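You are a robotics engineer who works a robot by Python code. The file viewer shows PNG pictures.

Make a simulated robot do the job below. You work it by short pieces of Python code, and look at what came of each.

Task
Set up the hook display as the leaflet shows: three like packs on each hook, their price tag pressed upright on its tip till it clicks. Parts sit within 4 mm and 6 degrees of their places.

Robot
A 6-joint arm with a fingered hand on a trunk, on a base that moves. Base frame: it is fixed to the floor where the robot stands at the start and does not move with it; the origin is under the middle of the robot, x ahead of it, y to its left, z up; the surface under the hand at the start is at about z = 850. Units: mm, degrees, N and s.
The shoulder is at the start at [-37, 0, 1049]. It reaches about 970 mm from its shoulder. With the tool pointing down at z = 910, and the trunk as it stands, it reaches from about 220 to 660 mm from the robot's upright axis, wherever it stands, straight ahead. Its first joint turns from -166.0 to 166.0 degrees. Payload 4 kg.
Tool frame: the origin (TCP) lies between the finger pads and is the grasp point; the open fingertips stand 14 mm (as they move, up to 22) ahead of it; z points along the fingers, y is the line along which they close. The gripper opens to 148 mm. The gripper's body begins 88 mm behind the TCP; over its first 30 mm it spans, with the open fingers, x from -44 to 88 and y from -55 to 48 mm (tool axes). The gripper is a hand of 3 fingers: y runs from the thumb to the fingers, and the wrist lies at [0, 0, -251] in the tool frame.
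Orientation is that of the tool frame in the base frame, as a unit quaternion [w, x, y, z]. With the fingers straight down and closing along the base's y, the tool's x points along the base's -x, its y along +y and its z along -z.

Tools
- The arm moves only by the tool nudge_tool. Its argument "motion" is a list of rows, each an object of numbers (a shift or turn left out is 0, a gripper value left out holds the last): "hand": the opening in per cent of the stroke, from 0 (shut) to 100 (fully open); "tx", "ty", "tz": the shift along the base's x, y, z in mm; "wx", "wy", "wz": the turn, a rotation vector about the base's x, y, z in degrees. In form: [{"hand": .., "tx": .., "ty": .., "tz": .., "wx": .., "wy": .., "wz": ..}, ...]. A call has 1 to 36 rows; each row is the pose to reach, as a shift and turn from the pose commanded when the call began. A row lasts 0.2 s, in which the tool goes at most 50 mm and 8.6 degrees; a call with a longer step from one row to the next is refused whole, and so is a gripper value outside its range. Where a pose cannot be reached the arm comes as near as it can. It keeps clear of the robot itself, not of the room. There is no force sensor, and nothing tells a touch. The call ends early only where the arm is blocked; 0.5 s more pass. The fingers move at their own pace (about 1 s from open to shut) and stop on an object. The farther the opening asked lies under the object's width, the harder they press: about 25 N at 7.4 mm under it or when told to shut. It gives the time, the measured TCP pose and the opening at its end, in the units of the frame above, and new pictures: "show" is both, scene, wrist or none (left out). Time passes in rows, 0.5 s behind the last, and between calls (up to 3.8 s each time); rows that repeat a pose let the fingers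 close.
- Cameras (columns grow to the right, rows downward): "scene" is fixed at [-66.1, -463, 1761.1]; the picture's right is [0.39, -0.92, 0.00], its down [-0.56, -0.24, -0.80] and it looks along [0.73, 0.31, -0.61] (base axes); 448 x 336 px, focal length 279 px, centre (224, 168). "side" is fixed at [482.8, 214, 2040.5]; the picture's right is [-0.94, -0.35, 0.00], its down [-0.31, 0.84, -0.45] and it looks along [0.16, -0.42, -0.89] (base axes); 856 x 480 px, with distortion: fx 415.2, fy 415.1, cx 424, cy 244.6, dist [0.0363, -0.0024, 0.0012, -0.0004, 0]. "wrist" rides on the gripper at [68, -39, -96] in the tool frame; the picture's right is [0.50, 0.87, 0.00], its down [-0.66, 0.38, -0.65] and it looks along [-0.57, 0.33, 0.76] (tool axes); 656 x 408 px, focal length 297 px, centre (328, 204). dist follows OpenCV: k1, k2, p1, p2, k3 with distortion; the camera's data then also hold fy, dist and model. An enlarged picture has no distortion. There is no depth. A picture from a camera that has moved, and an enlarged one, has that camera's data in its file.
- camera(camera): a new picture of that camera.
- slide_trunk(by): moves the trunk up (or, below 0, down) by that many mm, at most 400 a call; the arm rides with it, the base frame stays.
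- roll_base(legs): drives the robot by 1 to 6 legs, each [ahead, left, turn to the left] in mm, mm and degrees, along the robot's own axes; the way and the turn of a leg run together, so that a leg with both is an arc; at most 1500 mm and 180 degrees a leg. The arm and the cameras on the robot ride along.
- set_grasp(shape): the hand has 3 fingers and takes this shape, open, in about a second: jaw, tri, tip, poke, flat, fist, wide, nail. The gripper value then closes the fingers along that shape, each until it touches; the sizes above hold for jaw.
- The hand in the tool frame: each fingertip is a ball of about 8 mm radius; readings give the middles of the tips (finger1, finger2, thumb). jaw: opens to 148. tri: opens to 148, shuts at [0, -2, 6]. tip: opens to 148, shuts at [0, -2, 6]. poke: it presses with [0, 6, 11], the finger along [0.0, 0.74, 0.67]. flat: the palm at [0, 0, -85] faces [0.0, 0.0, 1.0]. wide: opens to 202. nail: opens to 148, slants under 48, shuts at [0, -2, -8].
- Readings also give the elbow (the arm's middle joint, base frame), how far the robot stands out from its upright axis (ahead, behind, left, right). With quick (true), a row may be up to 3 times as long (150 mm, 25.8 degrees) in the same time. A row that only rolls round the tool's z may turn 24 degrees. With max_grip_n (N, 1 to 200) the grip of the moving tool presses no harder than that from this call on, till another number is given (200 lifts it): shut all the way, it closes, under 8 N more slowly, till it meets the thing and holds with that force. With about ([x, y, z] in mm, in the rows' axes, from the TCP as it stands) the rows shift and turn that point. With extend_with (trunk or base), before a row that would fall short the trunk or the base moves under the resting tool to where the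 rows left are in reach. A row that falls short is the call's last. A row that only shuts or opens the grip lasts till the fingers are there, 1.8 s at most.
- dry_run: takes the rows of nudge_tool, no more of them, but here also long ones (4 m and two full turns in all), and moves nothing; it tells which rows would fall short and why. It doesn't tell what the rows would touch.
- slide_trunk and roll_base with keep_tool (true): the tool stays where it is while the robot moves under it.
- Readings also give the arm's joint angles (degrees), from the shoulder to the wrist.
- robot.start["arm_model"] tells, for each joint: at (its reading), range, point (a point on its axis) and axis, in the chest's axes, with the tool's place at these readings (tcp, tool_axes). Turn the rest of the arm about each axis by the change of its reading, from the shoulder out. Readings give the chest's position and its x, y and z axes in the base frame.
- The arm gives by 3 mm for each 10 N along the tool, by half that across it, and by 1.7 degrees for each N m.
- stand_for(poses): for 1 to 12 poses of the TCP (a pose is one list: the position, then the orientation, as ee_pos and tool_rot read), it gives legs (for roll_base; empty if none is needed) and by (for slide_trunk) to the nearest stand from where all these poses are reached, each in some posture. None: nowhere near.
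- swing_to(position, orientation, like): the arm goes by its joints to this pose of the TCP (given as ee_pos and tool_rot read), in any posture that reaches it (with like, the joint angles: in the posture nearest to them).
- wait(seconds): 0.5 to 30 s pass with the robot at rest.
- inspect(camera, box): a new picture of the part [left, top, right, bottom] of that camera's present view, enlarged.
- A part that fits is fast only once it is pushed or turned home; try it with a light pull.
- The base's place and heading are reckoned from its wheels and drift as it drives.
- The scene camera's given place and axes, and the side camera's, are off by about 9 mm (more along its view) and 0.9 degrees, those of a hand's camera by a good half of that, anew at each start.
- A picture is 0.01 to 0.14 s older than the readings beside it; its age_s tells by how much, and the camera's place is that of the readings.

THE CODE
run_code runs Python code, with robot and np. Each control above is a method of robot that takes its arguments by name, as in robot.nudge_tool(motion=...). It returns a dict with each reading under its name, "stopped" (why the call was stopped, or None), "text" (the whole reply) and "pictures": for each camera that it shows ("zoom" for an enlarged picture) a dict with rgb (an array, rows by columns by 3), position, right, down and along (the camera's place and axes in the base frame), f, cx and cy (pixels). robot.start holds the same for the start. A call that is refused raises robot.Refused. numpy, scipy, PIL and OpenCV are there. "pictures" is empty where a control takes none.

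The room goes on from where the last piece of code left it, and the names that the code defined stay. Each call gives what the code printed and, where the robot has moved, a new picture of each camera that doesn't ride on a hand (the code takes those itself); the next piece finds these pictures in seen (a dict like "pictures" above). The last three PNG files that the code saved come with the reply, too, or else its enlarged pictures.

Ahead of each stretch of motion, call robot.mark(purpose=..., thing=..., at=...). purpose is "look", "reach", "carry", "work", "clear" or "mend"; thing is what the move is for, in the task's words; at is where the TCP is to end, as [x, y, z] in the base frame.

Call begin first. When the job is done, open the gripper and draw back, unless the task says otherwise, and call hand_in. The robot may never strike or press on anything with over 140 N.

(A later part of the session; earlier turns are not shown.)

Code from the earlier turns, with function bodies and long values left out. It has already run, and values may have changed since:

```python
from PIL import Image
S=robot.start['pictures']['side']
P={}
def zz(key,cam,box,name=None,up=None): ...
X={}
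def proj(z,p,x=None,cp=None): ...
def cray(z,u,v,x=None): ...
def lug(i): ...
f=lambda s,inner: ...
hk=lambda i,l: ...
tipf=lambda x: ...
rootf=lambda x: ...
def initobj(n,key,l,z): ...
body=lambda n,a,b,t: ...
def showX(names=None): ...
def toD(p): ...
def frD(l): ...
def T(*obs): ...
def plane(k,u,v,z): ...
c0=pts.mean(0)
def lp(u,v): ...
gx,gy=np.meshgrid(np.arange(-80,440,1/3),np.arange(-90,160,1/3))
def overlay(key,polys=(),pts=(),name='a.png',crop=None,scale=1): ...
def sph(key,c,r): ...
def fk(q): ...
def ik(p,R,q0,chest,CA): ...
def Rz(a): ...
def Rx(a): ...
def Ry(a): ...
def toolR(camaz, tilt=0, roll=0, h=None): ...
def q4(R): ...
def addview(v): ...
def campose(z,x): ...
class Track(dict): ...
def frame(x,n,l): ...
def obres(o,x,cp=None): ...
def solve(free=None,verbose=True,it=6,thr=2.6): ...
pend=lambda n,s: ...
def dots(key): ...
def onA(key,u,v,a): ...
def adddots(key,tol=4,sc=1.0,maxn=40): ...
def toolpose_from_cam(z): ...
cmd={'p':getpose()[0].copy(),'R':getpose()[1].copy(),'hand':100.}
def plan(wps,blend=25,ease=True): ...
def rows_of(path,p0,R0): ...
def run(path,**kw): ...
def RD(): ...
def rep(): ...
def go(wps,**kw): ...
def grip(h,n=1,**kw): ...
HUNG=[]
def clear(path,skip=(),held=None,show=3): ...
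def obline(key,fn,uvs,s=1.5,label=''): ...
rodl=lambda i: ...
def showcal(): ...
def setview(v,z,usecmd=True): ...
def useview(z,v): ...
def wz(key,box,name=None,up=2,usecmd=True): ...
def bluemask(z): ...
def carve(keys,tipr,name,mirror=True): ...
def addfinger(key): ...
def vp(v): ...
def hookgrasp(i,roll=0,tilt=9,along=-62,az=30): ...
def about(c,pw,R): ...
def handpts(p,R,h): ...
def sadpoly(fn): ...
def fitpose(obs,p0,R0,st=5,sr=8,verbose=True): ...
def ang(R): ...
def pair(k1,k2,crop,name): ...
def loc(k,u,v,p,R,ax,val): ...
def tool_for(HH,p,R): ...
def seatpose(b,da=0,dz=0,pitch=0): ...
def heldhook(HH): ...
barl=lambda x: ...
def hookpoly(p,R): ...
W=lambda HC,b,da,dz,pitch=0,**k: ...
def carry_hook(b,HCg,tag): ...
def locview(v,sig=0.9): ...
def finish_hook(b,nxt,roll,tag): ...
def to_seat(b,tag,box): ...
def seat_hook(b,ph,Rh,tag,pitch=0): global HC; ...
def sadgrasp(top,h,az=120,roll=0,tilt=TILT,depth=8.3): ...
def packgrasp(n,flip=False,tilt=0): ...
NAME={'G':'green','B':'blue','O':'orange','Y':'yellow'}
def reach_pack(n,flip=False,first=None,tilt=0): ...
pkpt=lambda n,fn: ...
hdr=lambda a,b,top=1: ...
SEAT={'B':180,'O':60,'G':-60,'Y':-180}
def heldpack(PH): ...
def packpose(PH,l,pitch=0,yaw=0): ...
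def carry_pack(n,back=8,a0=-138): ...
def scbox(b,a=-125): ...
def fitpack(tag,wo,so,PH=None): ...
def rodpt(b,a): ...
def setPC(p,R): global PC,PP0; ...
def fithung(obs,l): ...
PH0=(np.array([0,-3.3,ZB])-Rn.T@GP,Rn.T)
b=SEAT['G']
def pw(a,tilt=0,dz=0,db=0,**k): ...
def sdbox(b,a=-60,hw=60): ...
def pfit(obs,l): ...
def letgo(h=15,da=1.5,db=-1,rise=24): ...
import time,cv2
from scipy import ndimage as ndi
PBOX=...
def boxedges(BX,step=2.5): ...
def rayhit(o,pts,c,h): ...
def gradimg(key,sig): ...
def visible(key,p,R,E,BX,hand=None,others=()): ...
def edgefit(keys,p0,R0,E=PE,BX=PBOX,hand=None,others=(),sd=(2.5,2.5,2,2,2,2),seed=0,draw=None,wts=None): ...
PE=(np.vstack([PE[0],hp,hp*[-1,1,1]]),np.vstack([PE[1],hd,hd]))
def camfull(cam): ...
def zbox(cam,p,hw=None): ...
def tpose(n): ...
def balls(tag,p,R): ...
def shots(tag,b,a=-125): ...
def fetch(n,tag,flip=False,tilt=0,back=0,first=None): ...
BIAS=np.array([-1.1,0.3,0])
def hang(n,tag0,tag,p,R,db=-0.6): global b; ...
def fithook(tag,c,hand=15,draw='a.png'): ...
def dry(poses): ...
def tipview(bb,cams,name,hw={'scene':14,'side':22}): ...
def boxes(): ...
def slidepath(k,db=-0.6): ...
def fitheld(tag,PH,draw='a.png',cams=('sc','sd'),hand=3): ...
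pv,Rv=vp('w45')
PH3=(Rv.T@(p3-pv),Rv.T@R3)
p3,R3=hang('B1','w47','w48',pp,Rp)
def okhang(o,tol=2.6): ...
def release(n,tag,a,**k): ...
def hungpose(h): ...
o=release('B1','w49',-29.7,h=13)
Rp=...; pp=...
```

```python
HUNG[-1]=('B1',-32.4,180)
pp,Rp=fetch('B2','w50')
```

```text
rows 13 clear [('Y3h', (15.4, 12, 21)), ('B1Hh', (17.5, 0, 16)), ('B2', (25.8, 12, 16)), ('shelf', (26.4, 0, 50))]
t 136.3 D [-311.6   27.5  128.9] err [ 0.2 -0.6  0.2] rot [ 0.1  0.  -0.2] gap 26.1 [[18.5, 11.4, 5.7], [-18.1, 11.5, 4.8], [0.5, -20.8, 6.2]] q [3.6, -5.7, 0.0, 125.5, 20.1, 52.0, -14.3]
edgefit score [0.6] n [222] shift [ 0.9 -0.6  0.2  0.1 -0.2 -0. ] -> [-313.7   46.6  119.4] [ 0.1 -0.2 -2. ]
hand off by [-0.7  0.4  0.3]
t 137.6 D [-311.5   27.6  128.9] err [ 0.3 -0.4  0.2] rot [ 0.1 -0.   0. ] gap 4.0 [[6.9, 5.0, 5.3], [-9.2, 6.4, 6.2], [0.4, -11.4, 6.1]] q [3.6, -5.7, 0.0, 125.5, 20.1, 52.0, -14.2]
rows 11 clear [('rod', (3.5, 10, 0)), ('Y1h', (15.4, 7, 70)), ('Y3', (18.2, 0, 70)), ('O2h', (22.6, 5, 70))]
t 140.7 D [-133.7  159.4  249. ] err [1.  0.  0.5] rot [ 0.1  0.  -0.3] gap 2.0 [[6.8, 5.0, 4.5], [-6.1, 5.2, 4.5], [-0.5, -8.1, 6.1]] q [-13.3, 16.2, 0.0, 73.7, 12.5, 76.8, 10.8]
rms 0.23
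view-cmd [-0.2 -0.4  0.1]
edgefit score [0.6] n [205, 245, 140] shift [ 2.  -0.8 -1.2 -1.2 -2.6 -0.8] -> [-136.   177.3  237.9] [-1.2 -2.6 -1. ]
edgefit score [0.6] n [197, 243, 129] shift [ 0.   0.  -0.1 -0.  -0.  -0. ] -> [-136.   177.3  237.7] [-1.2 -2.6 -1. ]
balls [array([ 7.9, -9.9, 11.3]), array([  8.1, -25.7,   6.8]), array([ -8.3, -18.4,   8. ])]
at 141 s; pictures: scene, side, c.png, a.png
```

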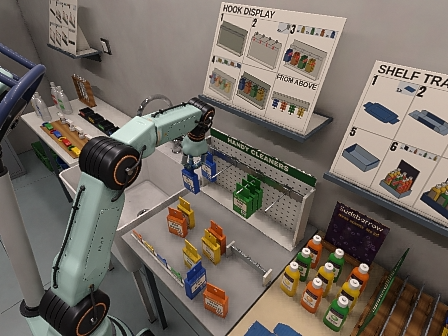

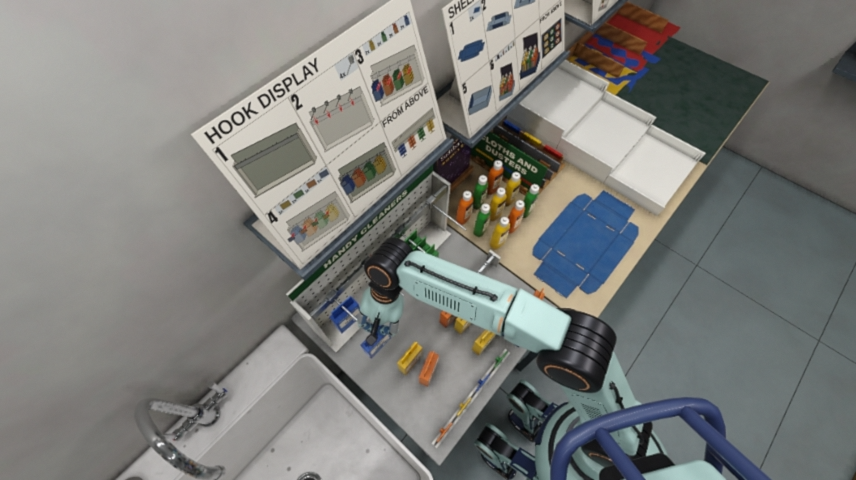

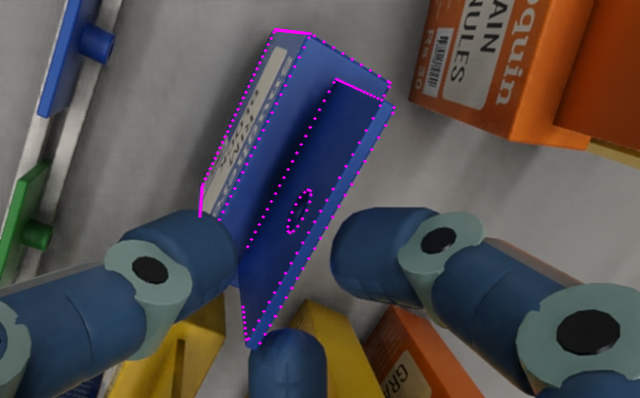

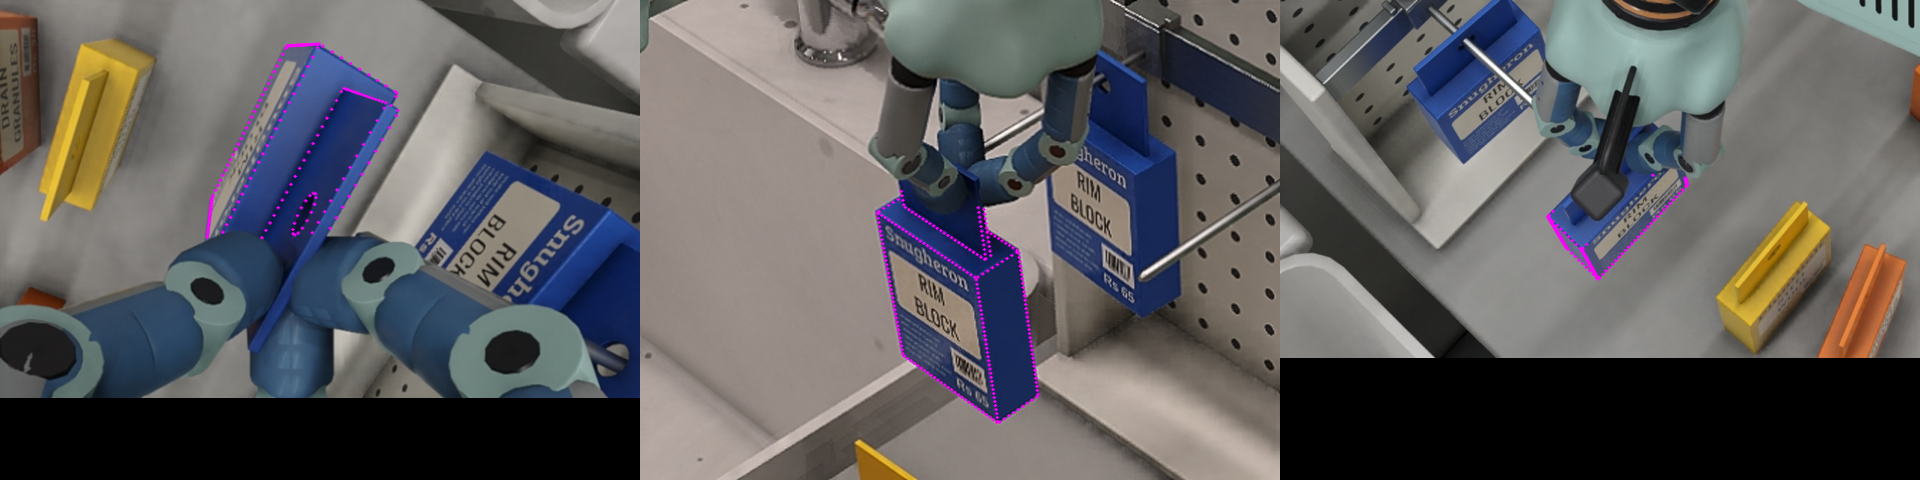

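```python
def slidepath(k,db=-0.6,push=None):
    w=[pw(-129,db=db,v=8),pw(-113,db=db,v=6)]
    if k==0: w+=[pw(-85,1.5,0,db,v=18),pw(-40,12.5,-0.3,db,v=14),pw(-28.7,14.5,-1,db,v=6)]
    if k==1 and push is None: w+=[pw(-88,1,0,db,v=15),pw(-68,6,-0.5,db,v=12),pw(-59.2,7,-1,db,v=6)]
    if k==1 and push is not None: w+=[pw(-88,1,0,db,v=15),pw(-66,6,-0.5,db,v=12),pw(push,7.7,-1,db,v=5)]
    if k==2: w+=[pw(-98,0,0,db,v=10),pw(-90.3,0,-0.8,db,v=6)]
    return plan(w,blend=4,ease=False)
def hang(n,tag0,tag,p,R,db=-0.6,push=None):
    global b
    b=SEAT[n[0]]; k=sum(1 for h in HUNG if h[0][0]==n[0])
    e=RD().T@(vp(tag0)[0]-cmd['p'])-BIAS; setPC(p-0.5*RD()@e,R)
    path=slidepath(k,db,push); m=clear(path,show=4,skip=(n[0]+'1Hh',n[0]+'1H',HUNG[-1][0]+'Hh') if push else ())
    if m<0.3: raise RuntimeError('clearance')
    robot.mark(purpose='carry',thing=NAME[n[0]]+' pack',at=list(map(float,path[-1][0])))
    pv,Rv=vp(tag0); PH=(Rv.T@(p-pv),Rv.T@R)
    run(path); shots(tag,b,-70)
    return fitheld(tag,PH)
BIAS=np.array([-0.6,0.3,0.1])
p3,R3=hang('B2','w50','w51',pp,Rp,push=-54.2)
def fitbehind(tag,p,R,hand=3):
    pv,Rv=vp(tag); return edgefit([tag+'_z','sc_'+tag,'sd_'+tag],p+RD()@[25.4,0,0],R,E=PE,hand=(pv,Rv,hand),others=[(p,R,PBOX)],sd=(1.5,1,1,1,2,2),draw='b.png')
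_=fitbehind('w51',p3,R3)
```

```text
rows 10 clear [('rod', (2.7, 0, 0)), ('shelf', (4.4, 9, 51)), ('leaf', (24.8, 9, 51)), ('bar', (27.9, 9, 25))]
t 143.1 D [-52.5 160.6 249.8] err [ 1.3  0.7 -0.3] rot [-0.2 -0.  -0.1] gap 2.5 [[6.8, 5.0, 4.5], [-5.4, 4.9, 6.0], [-0.5, -8.1, 6.1]] q [-11.7, 25.4, 0.0, 58.9, 12.6, 75.6, 7.1]
rms 0.25
view-cmd [ 0.3  0.5 -0. ]
edgefit score [0.7] n [197, 239, 149] shift [-0.4 -0.3  0.4 -1.4  1.5 -0.4] -> [-54.  178.5 239.7] [-1.5 -8.8 -0.2]
edgefit score [0.7] n [194, 240, 138] shift [-0.1 -0.   0.2  0.  -0.   0. ] -> [-54.1 178.5 239.9] [-1.5 -8.8 -0.2]
balls [array([ 8.1, -9.8, 10.7]), array([  8.2, -24.3,   4.6]), array([ -7.9, -18.3,   6.8])]
edgefit score [0.7] n [66, 93, 121] shift [ 2.7  0.1 -0.5  1.7  0.1  0.6] -> [-26.  178.6 239.8] [ 0.1 -8.7  0.5]
at 143 s; pictures: scene, side, a.png, b.png
```

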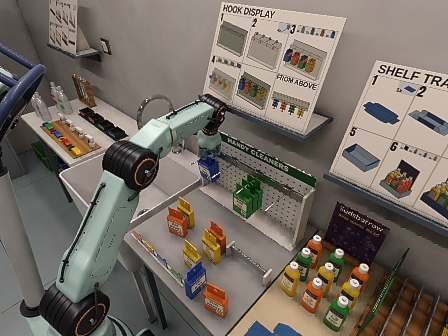

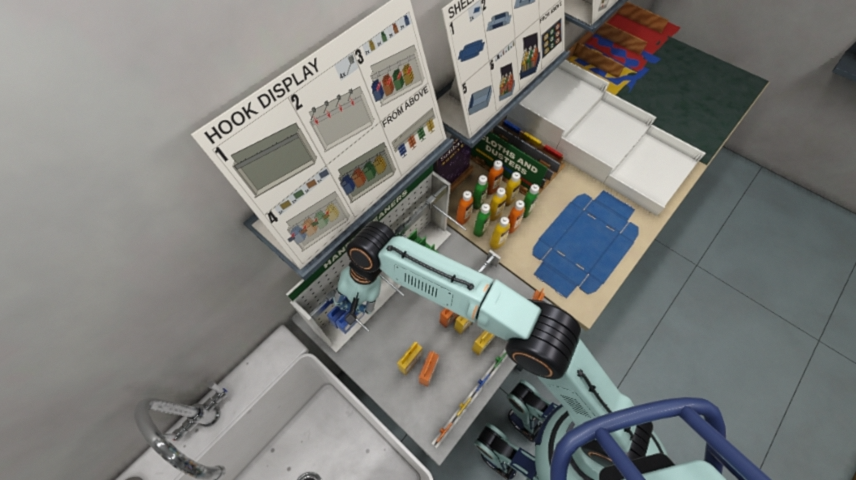

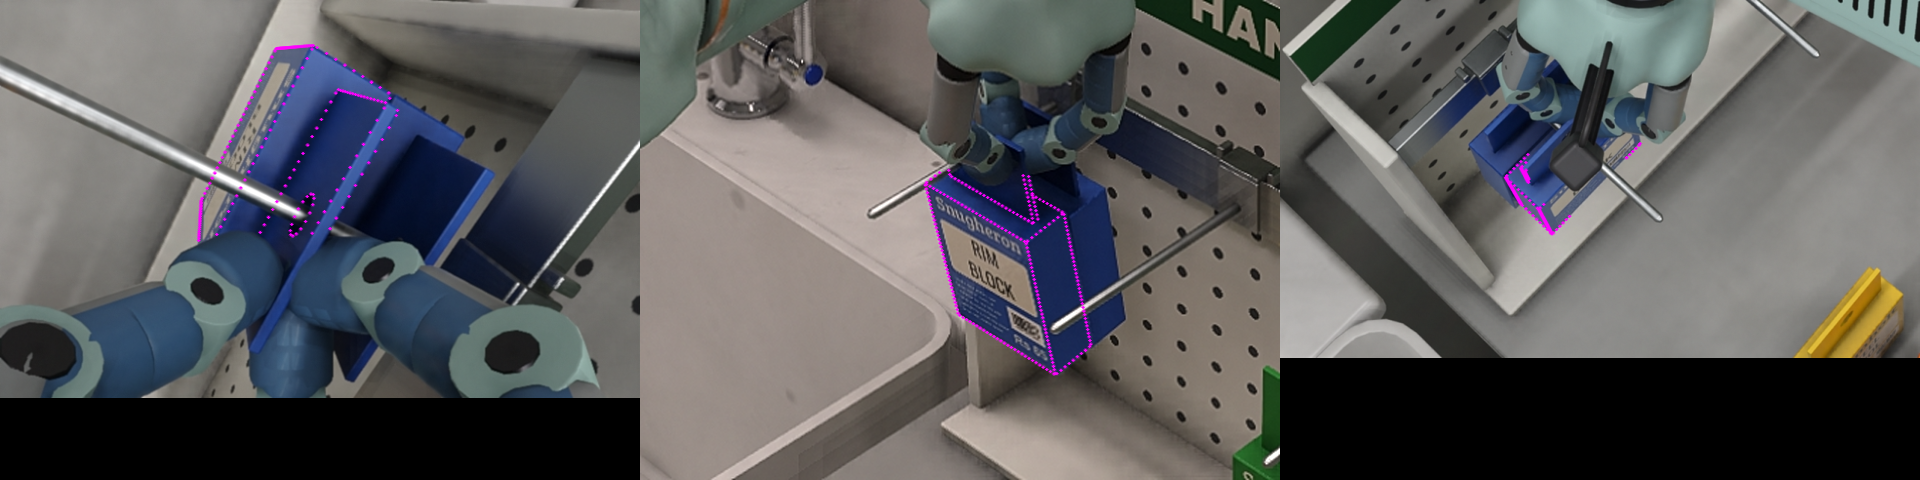

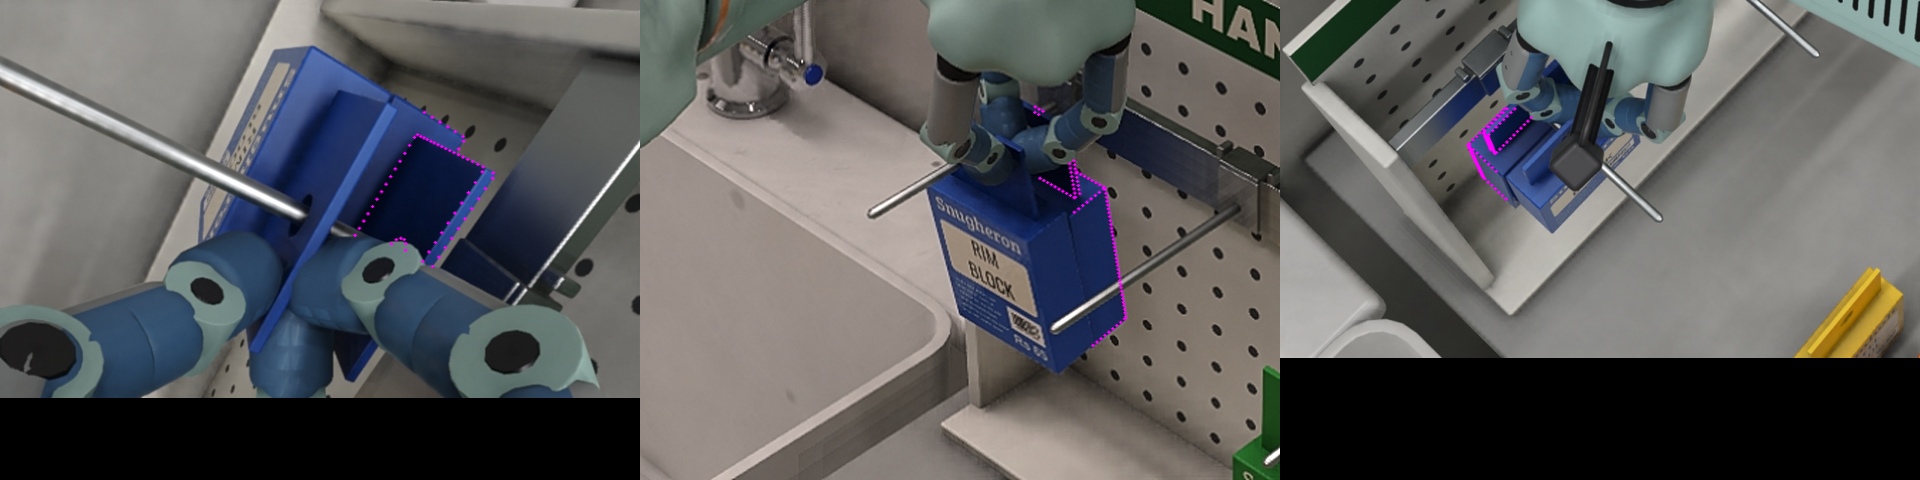

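```python
robot.mark(purpose='carry',thing='blue pack',at=list(map(float,pw(-59.4,6.5,-1,-.6)['p'])))
pv,Rv=vp('w51'); PH=(Rv.T@(p3-pv),Rv.T@R3)
go([pw(-59.4,6.3,-1,-.6,v=6)],ease=False); shots('w52',b,-70)
p3,R3=fitheld('w52',PH,draw=None)
pv,Rv=vp('w52'); _=edgefit(['w52_z','sc_w52','sd_w52'],p3+RD()@[32,0,0],RD()@Ry(-5),E=PE,hand=(pv,Rv,3),others=[(p3,R3,PBOX)],sd=(1.5,1,1,1,2,2),draw='b.png')
zz('sc_tmp','scene',zbox('scene',frD([-45,180,190]),22),'a.png',up=2)
```

```text
t 143.9 D [-57.6 158.8 249.2] err [ 1.1 -1.  -0.7] rot [-0.1 -0.1 -0.1] gap 2.5 [[6.8, 5.0, 4.5], [-5.4, 4.9, 6.0], [-0.5, -8.1, 6.1]] q [-11.6, 25.5, 0.0, 58.6, 12.8, 77.1, 7.4]
rms 0.23
view-cmd [ 0.1 -0.1 -0. ]
edgefit score [0.7] n [194, 240, 127] shift [ 0.1  0.   0.3 -0.  -0.5  0. ] -> [-59.5 178.  240.1] [-1.5 -7.9 -0.2]
edgefit score [0.7] n [193, 239, 127] shift [-0.  -0.   0.1  0.  -0.   0. ] -> [-59.5 177.9 240.2] [-1.4 -8.  -0.2]
balls [array([ 8.1, -9.8, 10.3]), array([  8.1, -24.3,   4.1]), array([ -7.9, -18.3,   6.5])]
edgefit score [0.7] n [70, 109, 159] shift [ 0.9  0.3 -0.1  0.2 -0.3  0.2] -> [-26.6 178.3 240.2] [ 0.2 -5.3  0.2]
at 144 s; pictures: scene, side, b.png, a.png
```

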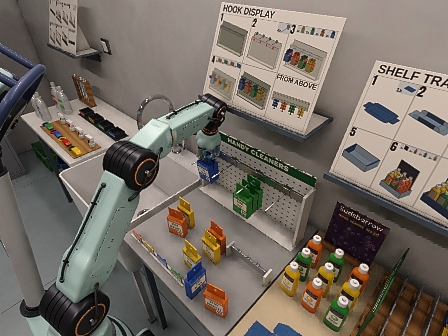

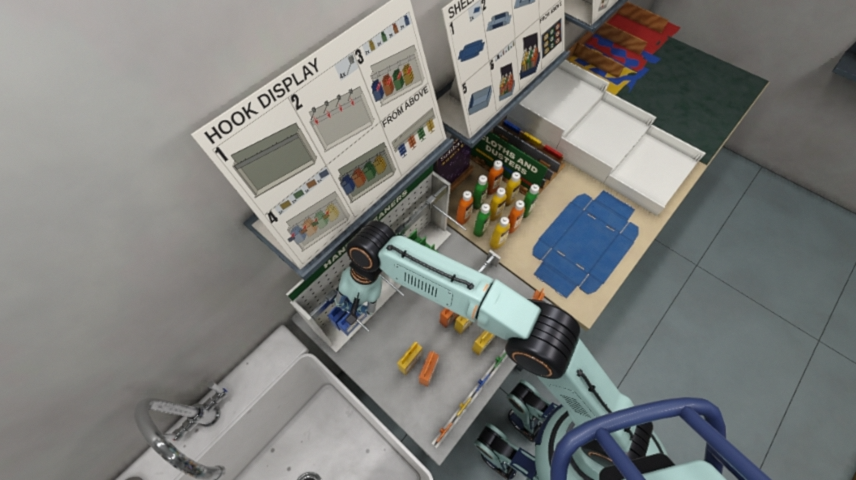

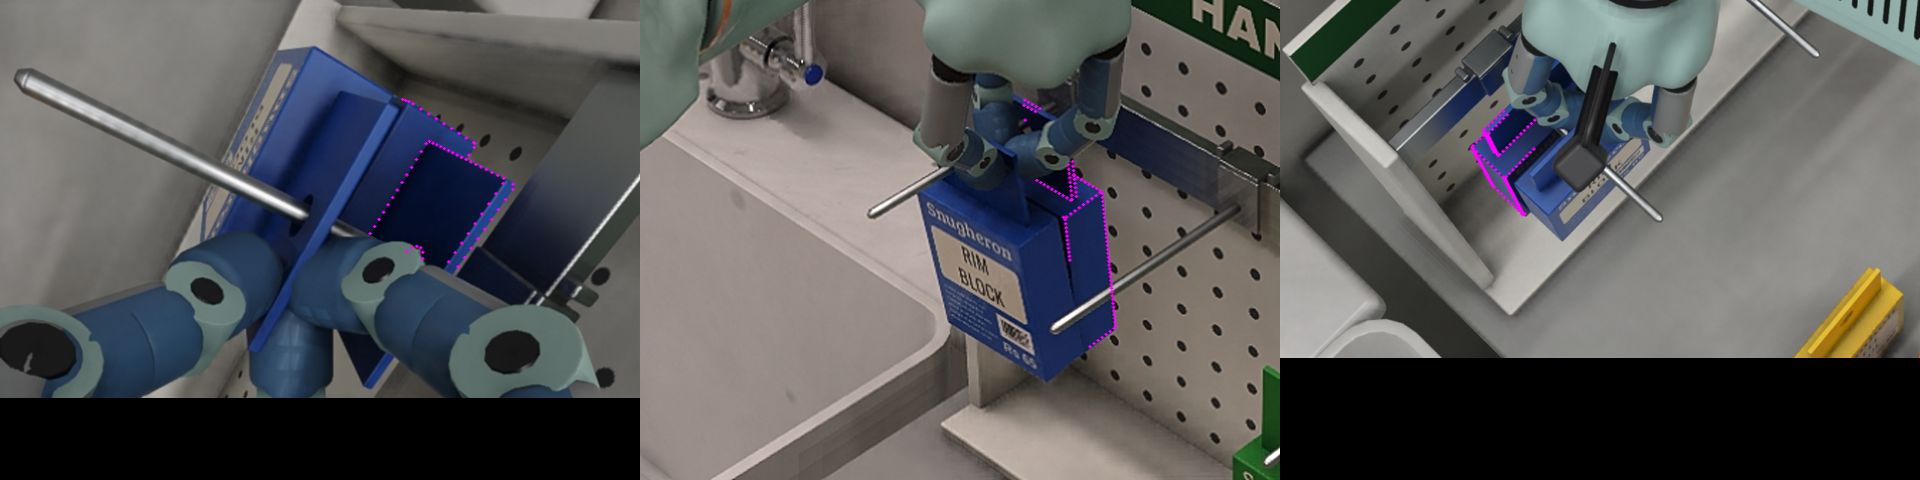

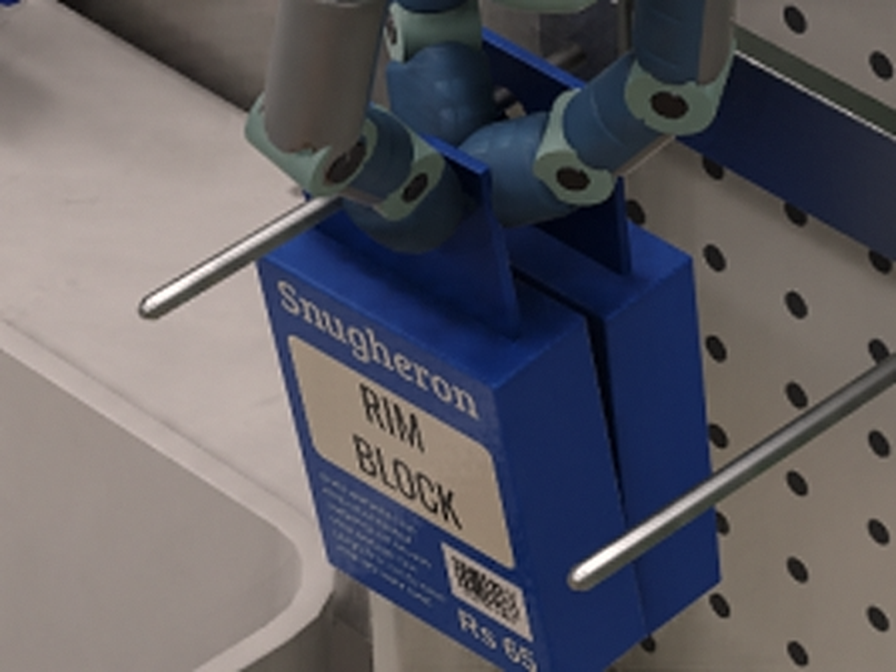

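```python
zz('lf_sd','side',[385,98,449,162],'a.png',up=2)
zz('lf_sc','scene',[264,72,320,120],'b.png',up=2.5)
print(P['lf_sd']['rgb'].shape,P['lf_sc']['rgb'].shape)
print([k for k in P if 'l' in k][:60])
print([k for k in X if not k.startswith('w') and k[0] not in 'GBOY'])
```

```text
(479, 856, 3) (336, 448, 3)
['sc_shelf', 'sd_shelf', 'w0_all', 'w1_all', 'w2_all', 'w3_all', 'w4_all', 'w5_all', 'w6_all', 'w7_all', 'w8_all', 'w9_all', 'w10_all', 'w11_all', 'w12_all', 'w13_all', 'w14_all', 'w15_all', 'w18_all', 'w19_all', 'w24_all', 'w27a_all', 'w28_all', 'w32_all', 'w34_all', 'w36_all', 'w38_all', 'w39_all', 'w40_all', 'w42_all', 'w43_all', 'w44_all', 'w45_all', 'w46_all', 'w47_all', 'w48_all', 'w49_all', 'w50_all', 'w51_all', 'w52_all', 'lf_sd', 'lf_sc']
['scene_t0', 'scene_r0', 'scene_t1', 'scene_r1', 'scene_t2', 'scene_r2', 'side_t0', 'side_r0', 'side_t1', 'side_r1', 'side_t2', 'side_r2', 'zt', 'D_x', 'D_y', 'D_h', 'pitch', 'lug', 'lugz', 'sp_a', 'sp_b', 'sp_z', 'sp_t', 'hd_a', 'hd_z', 'hd_b', 'K_x', 'K_y', 'K_h', 'kp', 'sd_w', 'sd_d', 'sd_z', 'root_z', 'tip_a', 'tip_z', 'kb0', 'kb1', 'kb2', 'kb3', 'pk_h', 'pk_w', 'pb_w', 'pb_d', 'pb_h', 'hole_z', 'tg_w', 'tg_h', 'To_x', 'To_y', 'To_h', 'Ty_x', 'Ty_y', 'Ty_h', 'Tb_x', 'Tb_y', 'Tb_h', 'Tg_x', 'Tg_y', 'Tg_h', 'bo_x', 'bo_y', 'bo_h', 'dot_z', 'dot_pz', 'dot_pb', 'dot_b', 'dot_a', 'barz', 'bar_a', 'ht']
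at 144 s; pictures: a.png, b.png
```

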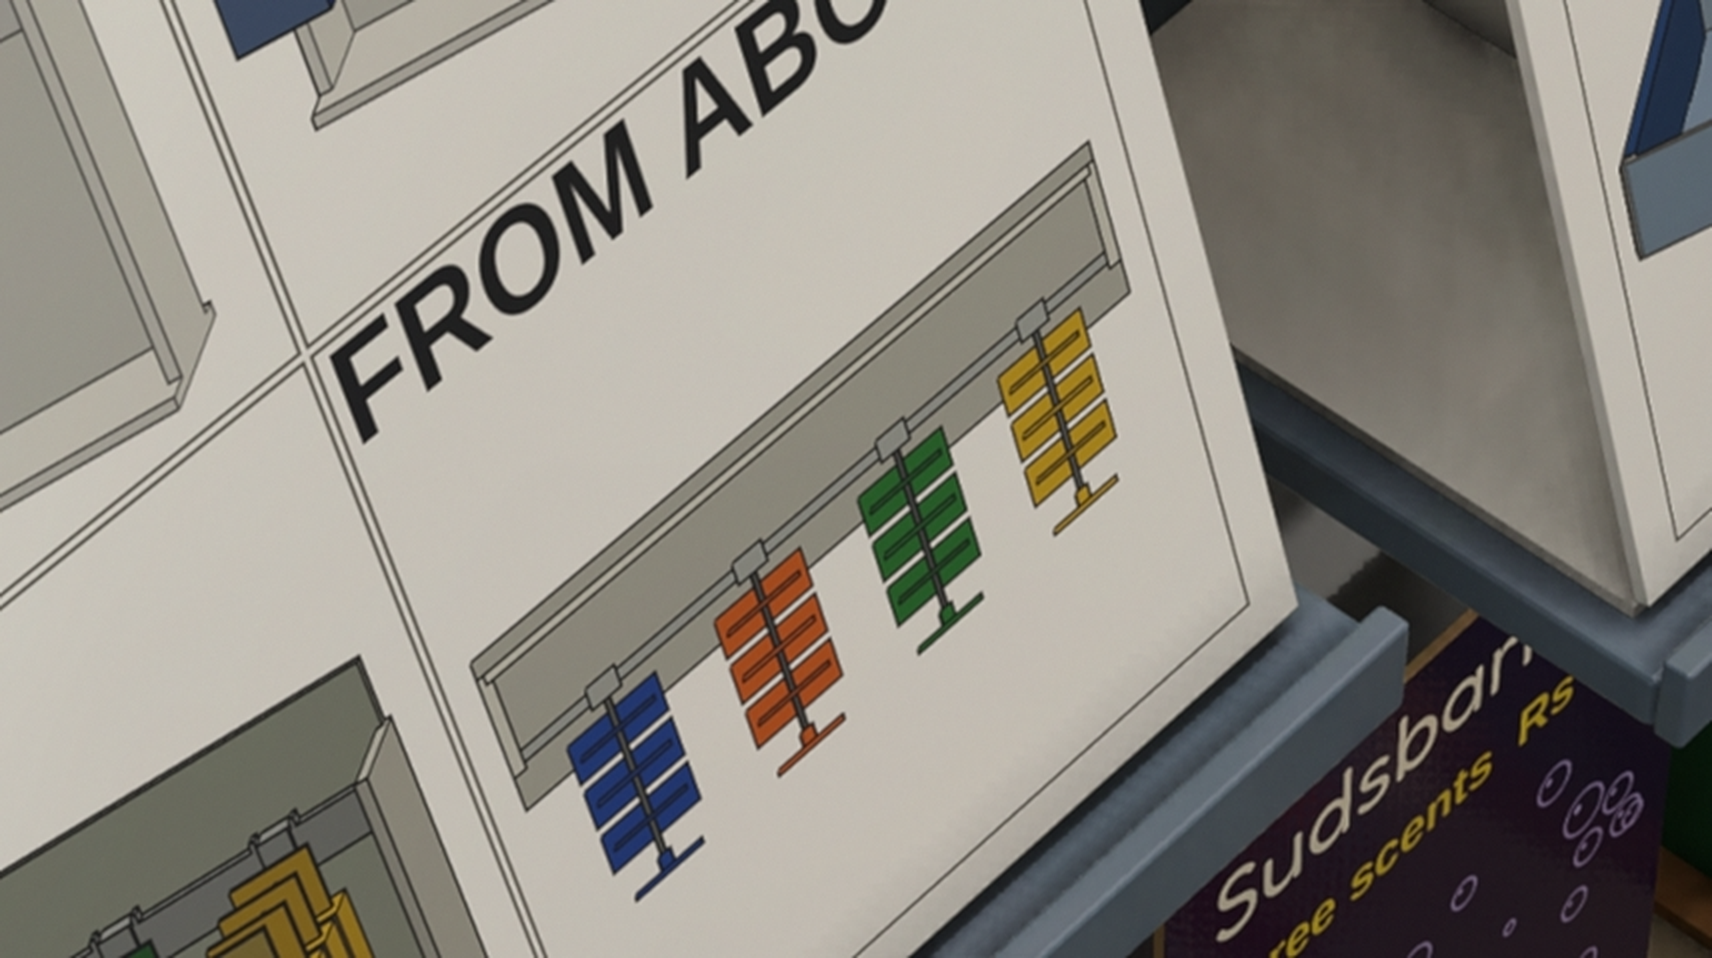

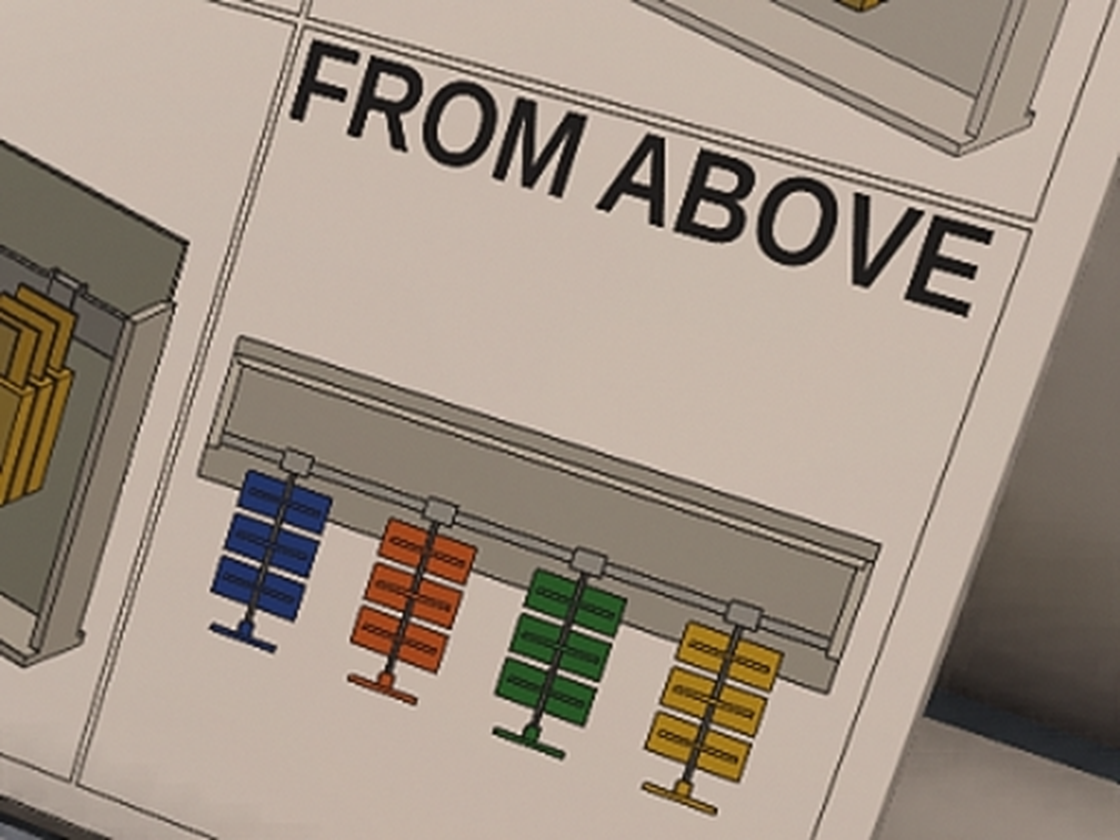

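```python
pr=[((471,663),(240,337)),((1088,141),(881,544)),((1130,292),(829,694)),((527,811),(198,475)),((311,357),(305,27)),((637,899),(210,628)),((1117,477),(717,810)),((329,355),(310,42)),((614,874),(210,591)),((1116,437),(740,782))]
W=np.array([T(('lf_sd',)+s,('lf_sc',)+c) for s,c in pr]); W=np.array([w[0] if isinstance(w,tuple) else w for w in W]) if W.ndim!=2 else W
print(W.shape); 
W=W if W[0,2]>900 else np.array([frD(w) for w in W])
c0=W.mean(0); u_,s_,vt=np.linalg.svd(W-c0); n_=vt[2]; print('plane res',(W-c0)@n_)
ex=(W[1]-W[0]+W[2]-W[3]); ex-=n_*(ex@n_); ex/=np.linalg.norm(ex); ey=np.cross(n_,ex); ey*=np.sign(ey@(W[3]-W[0]))
Lx=((W[1]-W[0]+W[2]-W[3])/2)@ex; print(Lx,((W[3]-W[0]+W[2]-W[1])/2)@ey,((W[3]-W[0]+W[2]-W[1])/2)@ex)
k_=Lx/512; o_=(W[0]+W[1])/2; o_-=n_*((o_-c0)@n_); S=4
gx,gy=np.meshgrid(np.arange(-270,270,1/S),np.arange(-10,215,1/S)); G=o_+k_*(gx[...,None]*ex+gy[...,None]*ey)
RL={}
for key in ('lf_sd','lf_sc'):
    z=P[key]; uv=proj(z,G)/z['up']-0.5; RL[key]=cv2.remap(z['rgb'],uv[...,0].astype(np.float32),uv[...,1].astype(np.float32),cv2.INTER_CUBIC)
Image.fromarray(RL['lf_sd']).save('a.png')
from scipy.signal import find_peaks
for key in RL:
    g=RL[key].astype(float).max(2)
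    row=g[int((10+66)*S):int((10+72)*S)].mean(0); 
    def mins(v,off,prom=6):
        v=ndi.gaussian_filter1d(v,1.2); pk,_=find_peaks(-v,prominence=prom); return np.round(pk/S+off,1)
    print(key,'x',mins(g[int((10+66)*S):int((10+70)*S)].mean(0),-270))
    for bb in (-180,-60,60,180):
        col=lambda x0,x1: np.r_[g[:,int((270+bb+x0)*S):int((270+bb+x1)*S)].T,g[:,int((270+bb-x1)*S):int((270+bb-x0)*S)].T].mean(0)
        print(bb,mins(col(16,25),-10,4))
```

```text
Traceback (most recent call last):
  File "code98", line 2, in <module>
    W=np.array([T(('lf_sd',)+s,('lf_sc',)+c) for s,c in pr]); W=np.array([w[0] if isinstance(w,tuple) else w for w in W]) if W.ndim!=2 else W
ValueError: setting an array element with a sequence. The requested array has an inhomogeneous shape after 2 dimensions. The detected shape was (10, 2) + inhomogeneous part.
at 144 s; pictures: none, as the robot has not moved
```

```python
W=np.array([T(('lf_sd',)+s,('lf_sc',)+c)[0] for s,c in pr])
W=W if W[0,2]>900 else np.array([frD(w) for w in W])
c0=W.mean(0); u_,s_,vt=np.linalg.svd(W-c0); n_=vt[2]; print('plane res',(W-c0)@n_)
ex=(W[1]-W[0]+W[2]-W[3]); ex-=n_*(ex@n_); ex/=np.linalg.norm(ex); ey=np.cross(n_,ex); ey*=np.sign(ey@(W[3]-W[0]))
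Lx=((W[1]-W[0]+W[2]-W[3])/2)@ex; print(Lx,((W[3]-W[0]+W[2]-W[1])/2)@ey,((W[3]-W[0]+W[2]-W[1])/2)@ex)
k_=Lx/512; o_=(W[0]+W[1])/2; o_-=n_*((o_-c0)@n_); S=4
gx,gy=np.meshgrid(np.arange(-270,270,1/S),np.arange(-10,215,1/S)); G=o_+k_*(gx[...,None]*ex+gy[...,None]*ey)
RL={}
for key in ('lf_sd','lf_sc'):
    z=P[key]; uv=proj(z,G)/z['up']-0.5; RL[key]=cv2.remap(z['rgb'],uv[...,0].astype(np.float32),uv[...,1].astype(np.float32),cv2.INTER_CUBIC)
Image.fromarray(RL['lf_sd']).save('a.png')
from scipy.signal import find_peaks
def mins(v,off,prom=6):
    v=ndi.gaussian_filter1d(v,1.2); pk,_=find_peaks(-v,prominence=prom); return np.round(pk/S+off,1)
for key in RL:
    g=RL[key].astype(float).max(2)
    print(key,'x',mins(g[int((10+66)*S):int((10+70)*S)].mean(0),-270))
    for bb in (-180,-60,60,180):
        col=lambda x0,x1: np.r_[g[:,int((270+bb+x0)*S):int((270+bb+x1)*S)].T,g[:,int((270+bb-x1)*S):int((270+bb-x0)*S)].T].mean(0)
        print(bb,mins(col(16,25),-10,4))
```

```text
plane res [ 0.   0.1 -0.1 -0.  -0.2 -0.   0.1  0.1  0.1 -0.2]
121.56279972200818 23.844061843615837 0.022040058465833498
lf_sd x [-256.5 -246.2 -193.5 -169.   -73.   -48.2  -11.8   47.5   72.2  129.8
  168.2  193.   206.5  245.5  256. ]
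-180 [  0.5   6.8  11.8  18.5  60.8  66.5  74.2  79.5  85.8  97.5 110.5 117.2
 128.  131.  141.8 148.5 159.8 173.  190.  198. ]
-60 [  0.8   6.8  12.   18.8  45.   66.8  74.5  79.8  85.5  97.5 100.  111.2
 117.2 128.2 131.2 142.2 148.5 159.8 173.8 187.2 195.8 199. ]
60 [  1.    7.2  12.2  19.   61.5  67.   74.8  80.   86.2  97.8 100.2 111.
 117.8 128.2 131.8 142.2 149.2 160.  173.5 190.  198.5]
180 [  1.2   7.5  12.5  19.2  61.8  67.2  75.   80.8  86.   98.  100.5 111.8
 117.5 128.5 132.  143.  148.8 160.2 162.5 174.2 190.2 196.2 199.8]
lf_sc x [-256.  -245.8 -238.2 -230.  -225.  -192.8 -185.8 -169.  -156.  -149.8
 -142.  -135.2 -106.   -93.2  -72.5  -56.8  -48.   -33.5  -21.2  -14.5
   14.    20.8   33.2   47.5   65.8   72.5   79.2   90.2   95.5  102.
  108.8  120.5  136.   142.   148.2  168.2  186.5  193.   198.5  214.5
  220.2  227.2  233.2  245.   255.8]
-180 [  0.2   5.8  11.5  17.8  60.2  66.   74.   79.8  85.2  97.2 110.2 117.2
 130.5 141.5 148.2 159.2 173.  179.8 196.  198.5]
-60 [  0.    5.8  11.5  18.2  60.2  66.2  74.   79.5  85.   96.8  99.8 110.8
 117.  129.5 141.8 148.  159.  162.  173.5 189.  195.5 199. ]
60 [  0.    6.   11.5  18.2  23.5  66.5  74.   79.5  85.2  96.8 100.  110.8
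 117.5 129.5 141.5 148.2 159.  162.2 173.2 189.2 196.  198.8]
180 [  0.2   6.   11.5  18.2  23.8  66.5  74.   79.5  85.   91.2  96.8 100.
 105.5 111.2 116.8 122.2 130.8 142.2 148.  153.5 159.2 162.2 168.  173.8
 189.5 195.5 199.2]
at 144 s; pictures: none, as the robot has not moved
```

```python
HUNG[-1]=('B1',-27.5,180)
o=release('B2','w53',-59.7,h=15)
if okhang(o): pp,Rp=fetch('B3','w54')
```

```text
rows 6 clear [('shelf', (2.1, 2, 51)), ('rod', (3.9, 1, 0)), ('B1Hh', (9.6, 2, 16))]
t 146.3 D [-58.2 158.2 274.8] err [ 0.5 -0.2  0.9] rot [-0.1 -0.1 -0.1] gap 22.5 [[16.8, 10.2, 5.7], [-16.6, 10.0, 5.1], [0.1, -19.7, 6.1]] q [-11.6, 25.8, 0.0, 53.8, 12.6, 81.4, 8.3]
rms 0.2
view-cmd [0.1 0.1 1.2]
B1 edgefit score [0.7] n [93, 168, 184] shift [ 0.8 -0.8  0.6  0.5 -0.2  1. ] -> [-26.7 178.3 240. ] [ 0.5 -1.4  1. ]
B2 edgefit score [0.7] n [230, 282, 199] shift [-1.3 -0.4 -0.   0.4  0.2 -1.1] -> [-61.  178.5 238.7] [ 0.4 -1.  -1.1]
rows 16 clear [('Y3h', (9.2, 15, 22)), ('shelf', (19.1, 0, 50)), ('B2Hh', (19.5, 0, 16)), ('B3', (25.8, 15, 16))]
t 149.8 D [-349.8 -107.7  130. ] err [ 1.3 -1.9  1.3] rot [-0.1  0.2  0.1] gap 24.0 [[16.8, 9.7, 5.7], [-16.7, 9.7, 5.7], [0.1, -19.7, 6.1]] q [13.9, -0.3, 0.0, 119.0, -1.9, 66.0, -105.4]
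edgefit score [0.6] n [223] shift [-0.4 -1.6  0.2  0.1 -0.2  0.3] -> [-368.5 -110.4  119.4] [ 0.2 -0.1 92.8]
hand off by [-0.3  1.   0.3]
t 151.1 D [-349.9 -107.7  130.3] err [ 1.2 -2.   1.6] rot [-0.1  0.2 -0. ] gap 2.9 [[7.4, 5.3, 6.6], [-5.9, 4.8, 6.3], [0.5, -10.8, 6.3]] q [13.9, -0.4, 0.0, 119.0, -1.9, 66.0, -105.4]
rows 20 clear [('rod', (3.5, 19, 0)), ('Y1h', (13.2, 15, 61)), ('Y3', (19.8, 0, 61)), ('O2h', (20.0, 13, 67))]
t 156.1 D [-134.1  159.7  247. ] err [ 0.6  0.3 -1.5] rot [-0.  -0.1  0.1] gap 2.4 [[6.1, 3.5, 6.2], [-6.0, 3.8, 4.3], [0.6, -9.9, 5.4]] q [-13.4, 16.3, 0.0, 73.7, 12.5, 76.8, 10.5]
rms 0.5
view-cmd [-0.7  0.2 -0.7]
edgefit score [0.7] n [205, 245, 140] shift [ 1.  -2.  -1.2 -3.6 -0.9 -1.7] -> [-137.7  176.7  237. ] [-3.6 -0.9 -1.7]
edgefit score [0.7] n [192, 244, 98] shift [ 0.  -0.  -0.1 -0.   0.  -0. ] -> [-137.6  176.7  237. ] [-3.6 -0.9 -1.7]
balls [array([ 7.2, -9.2,  9.4]), array([  7.9, -24.5,   6.2]), array([ -9. , -16.8,   8.1])]
at 156 s; pictures: scene, side, b.png, c.png, a.png
```

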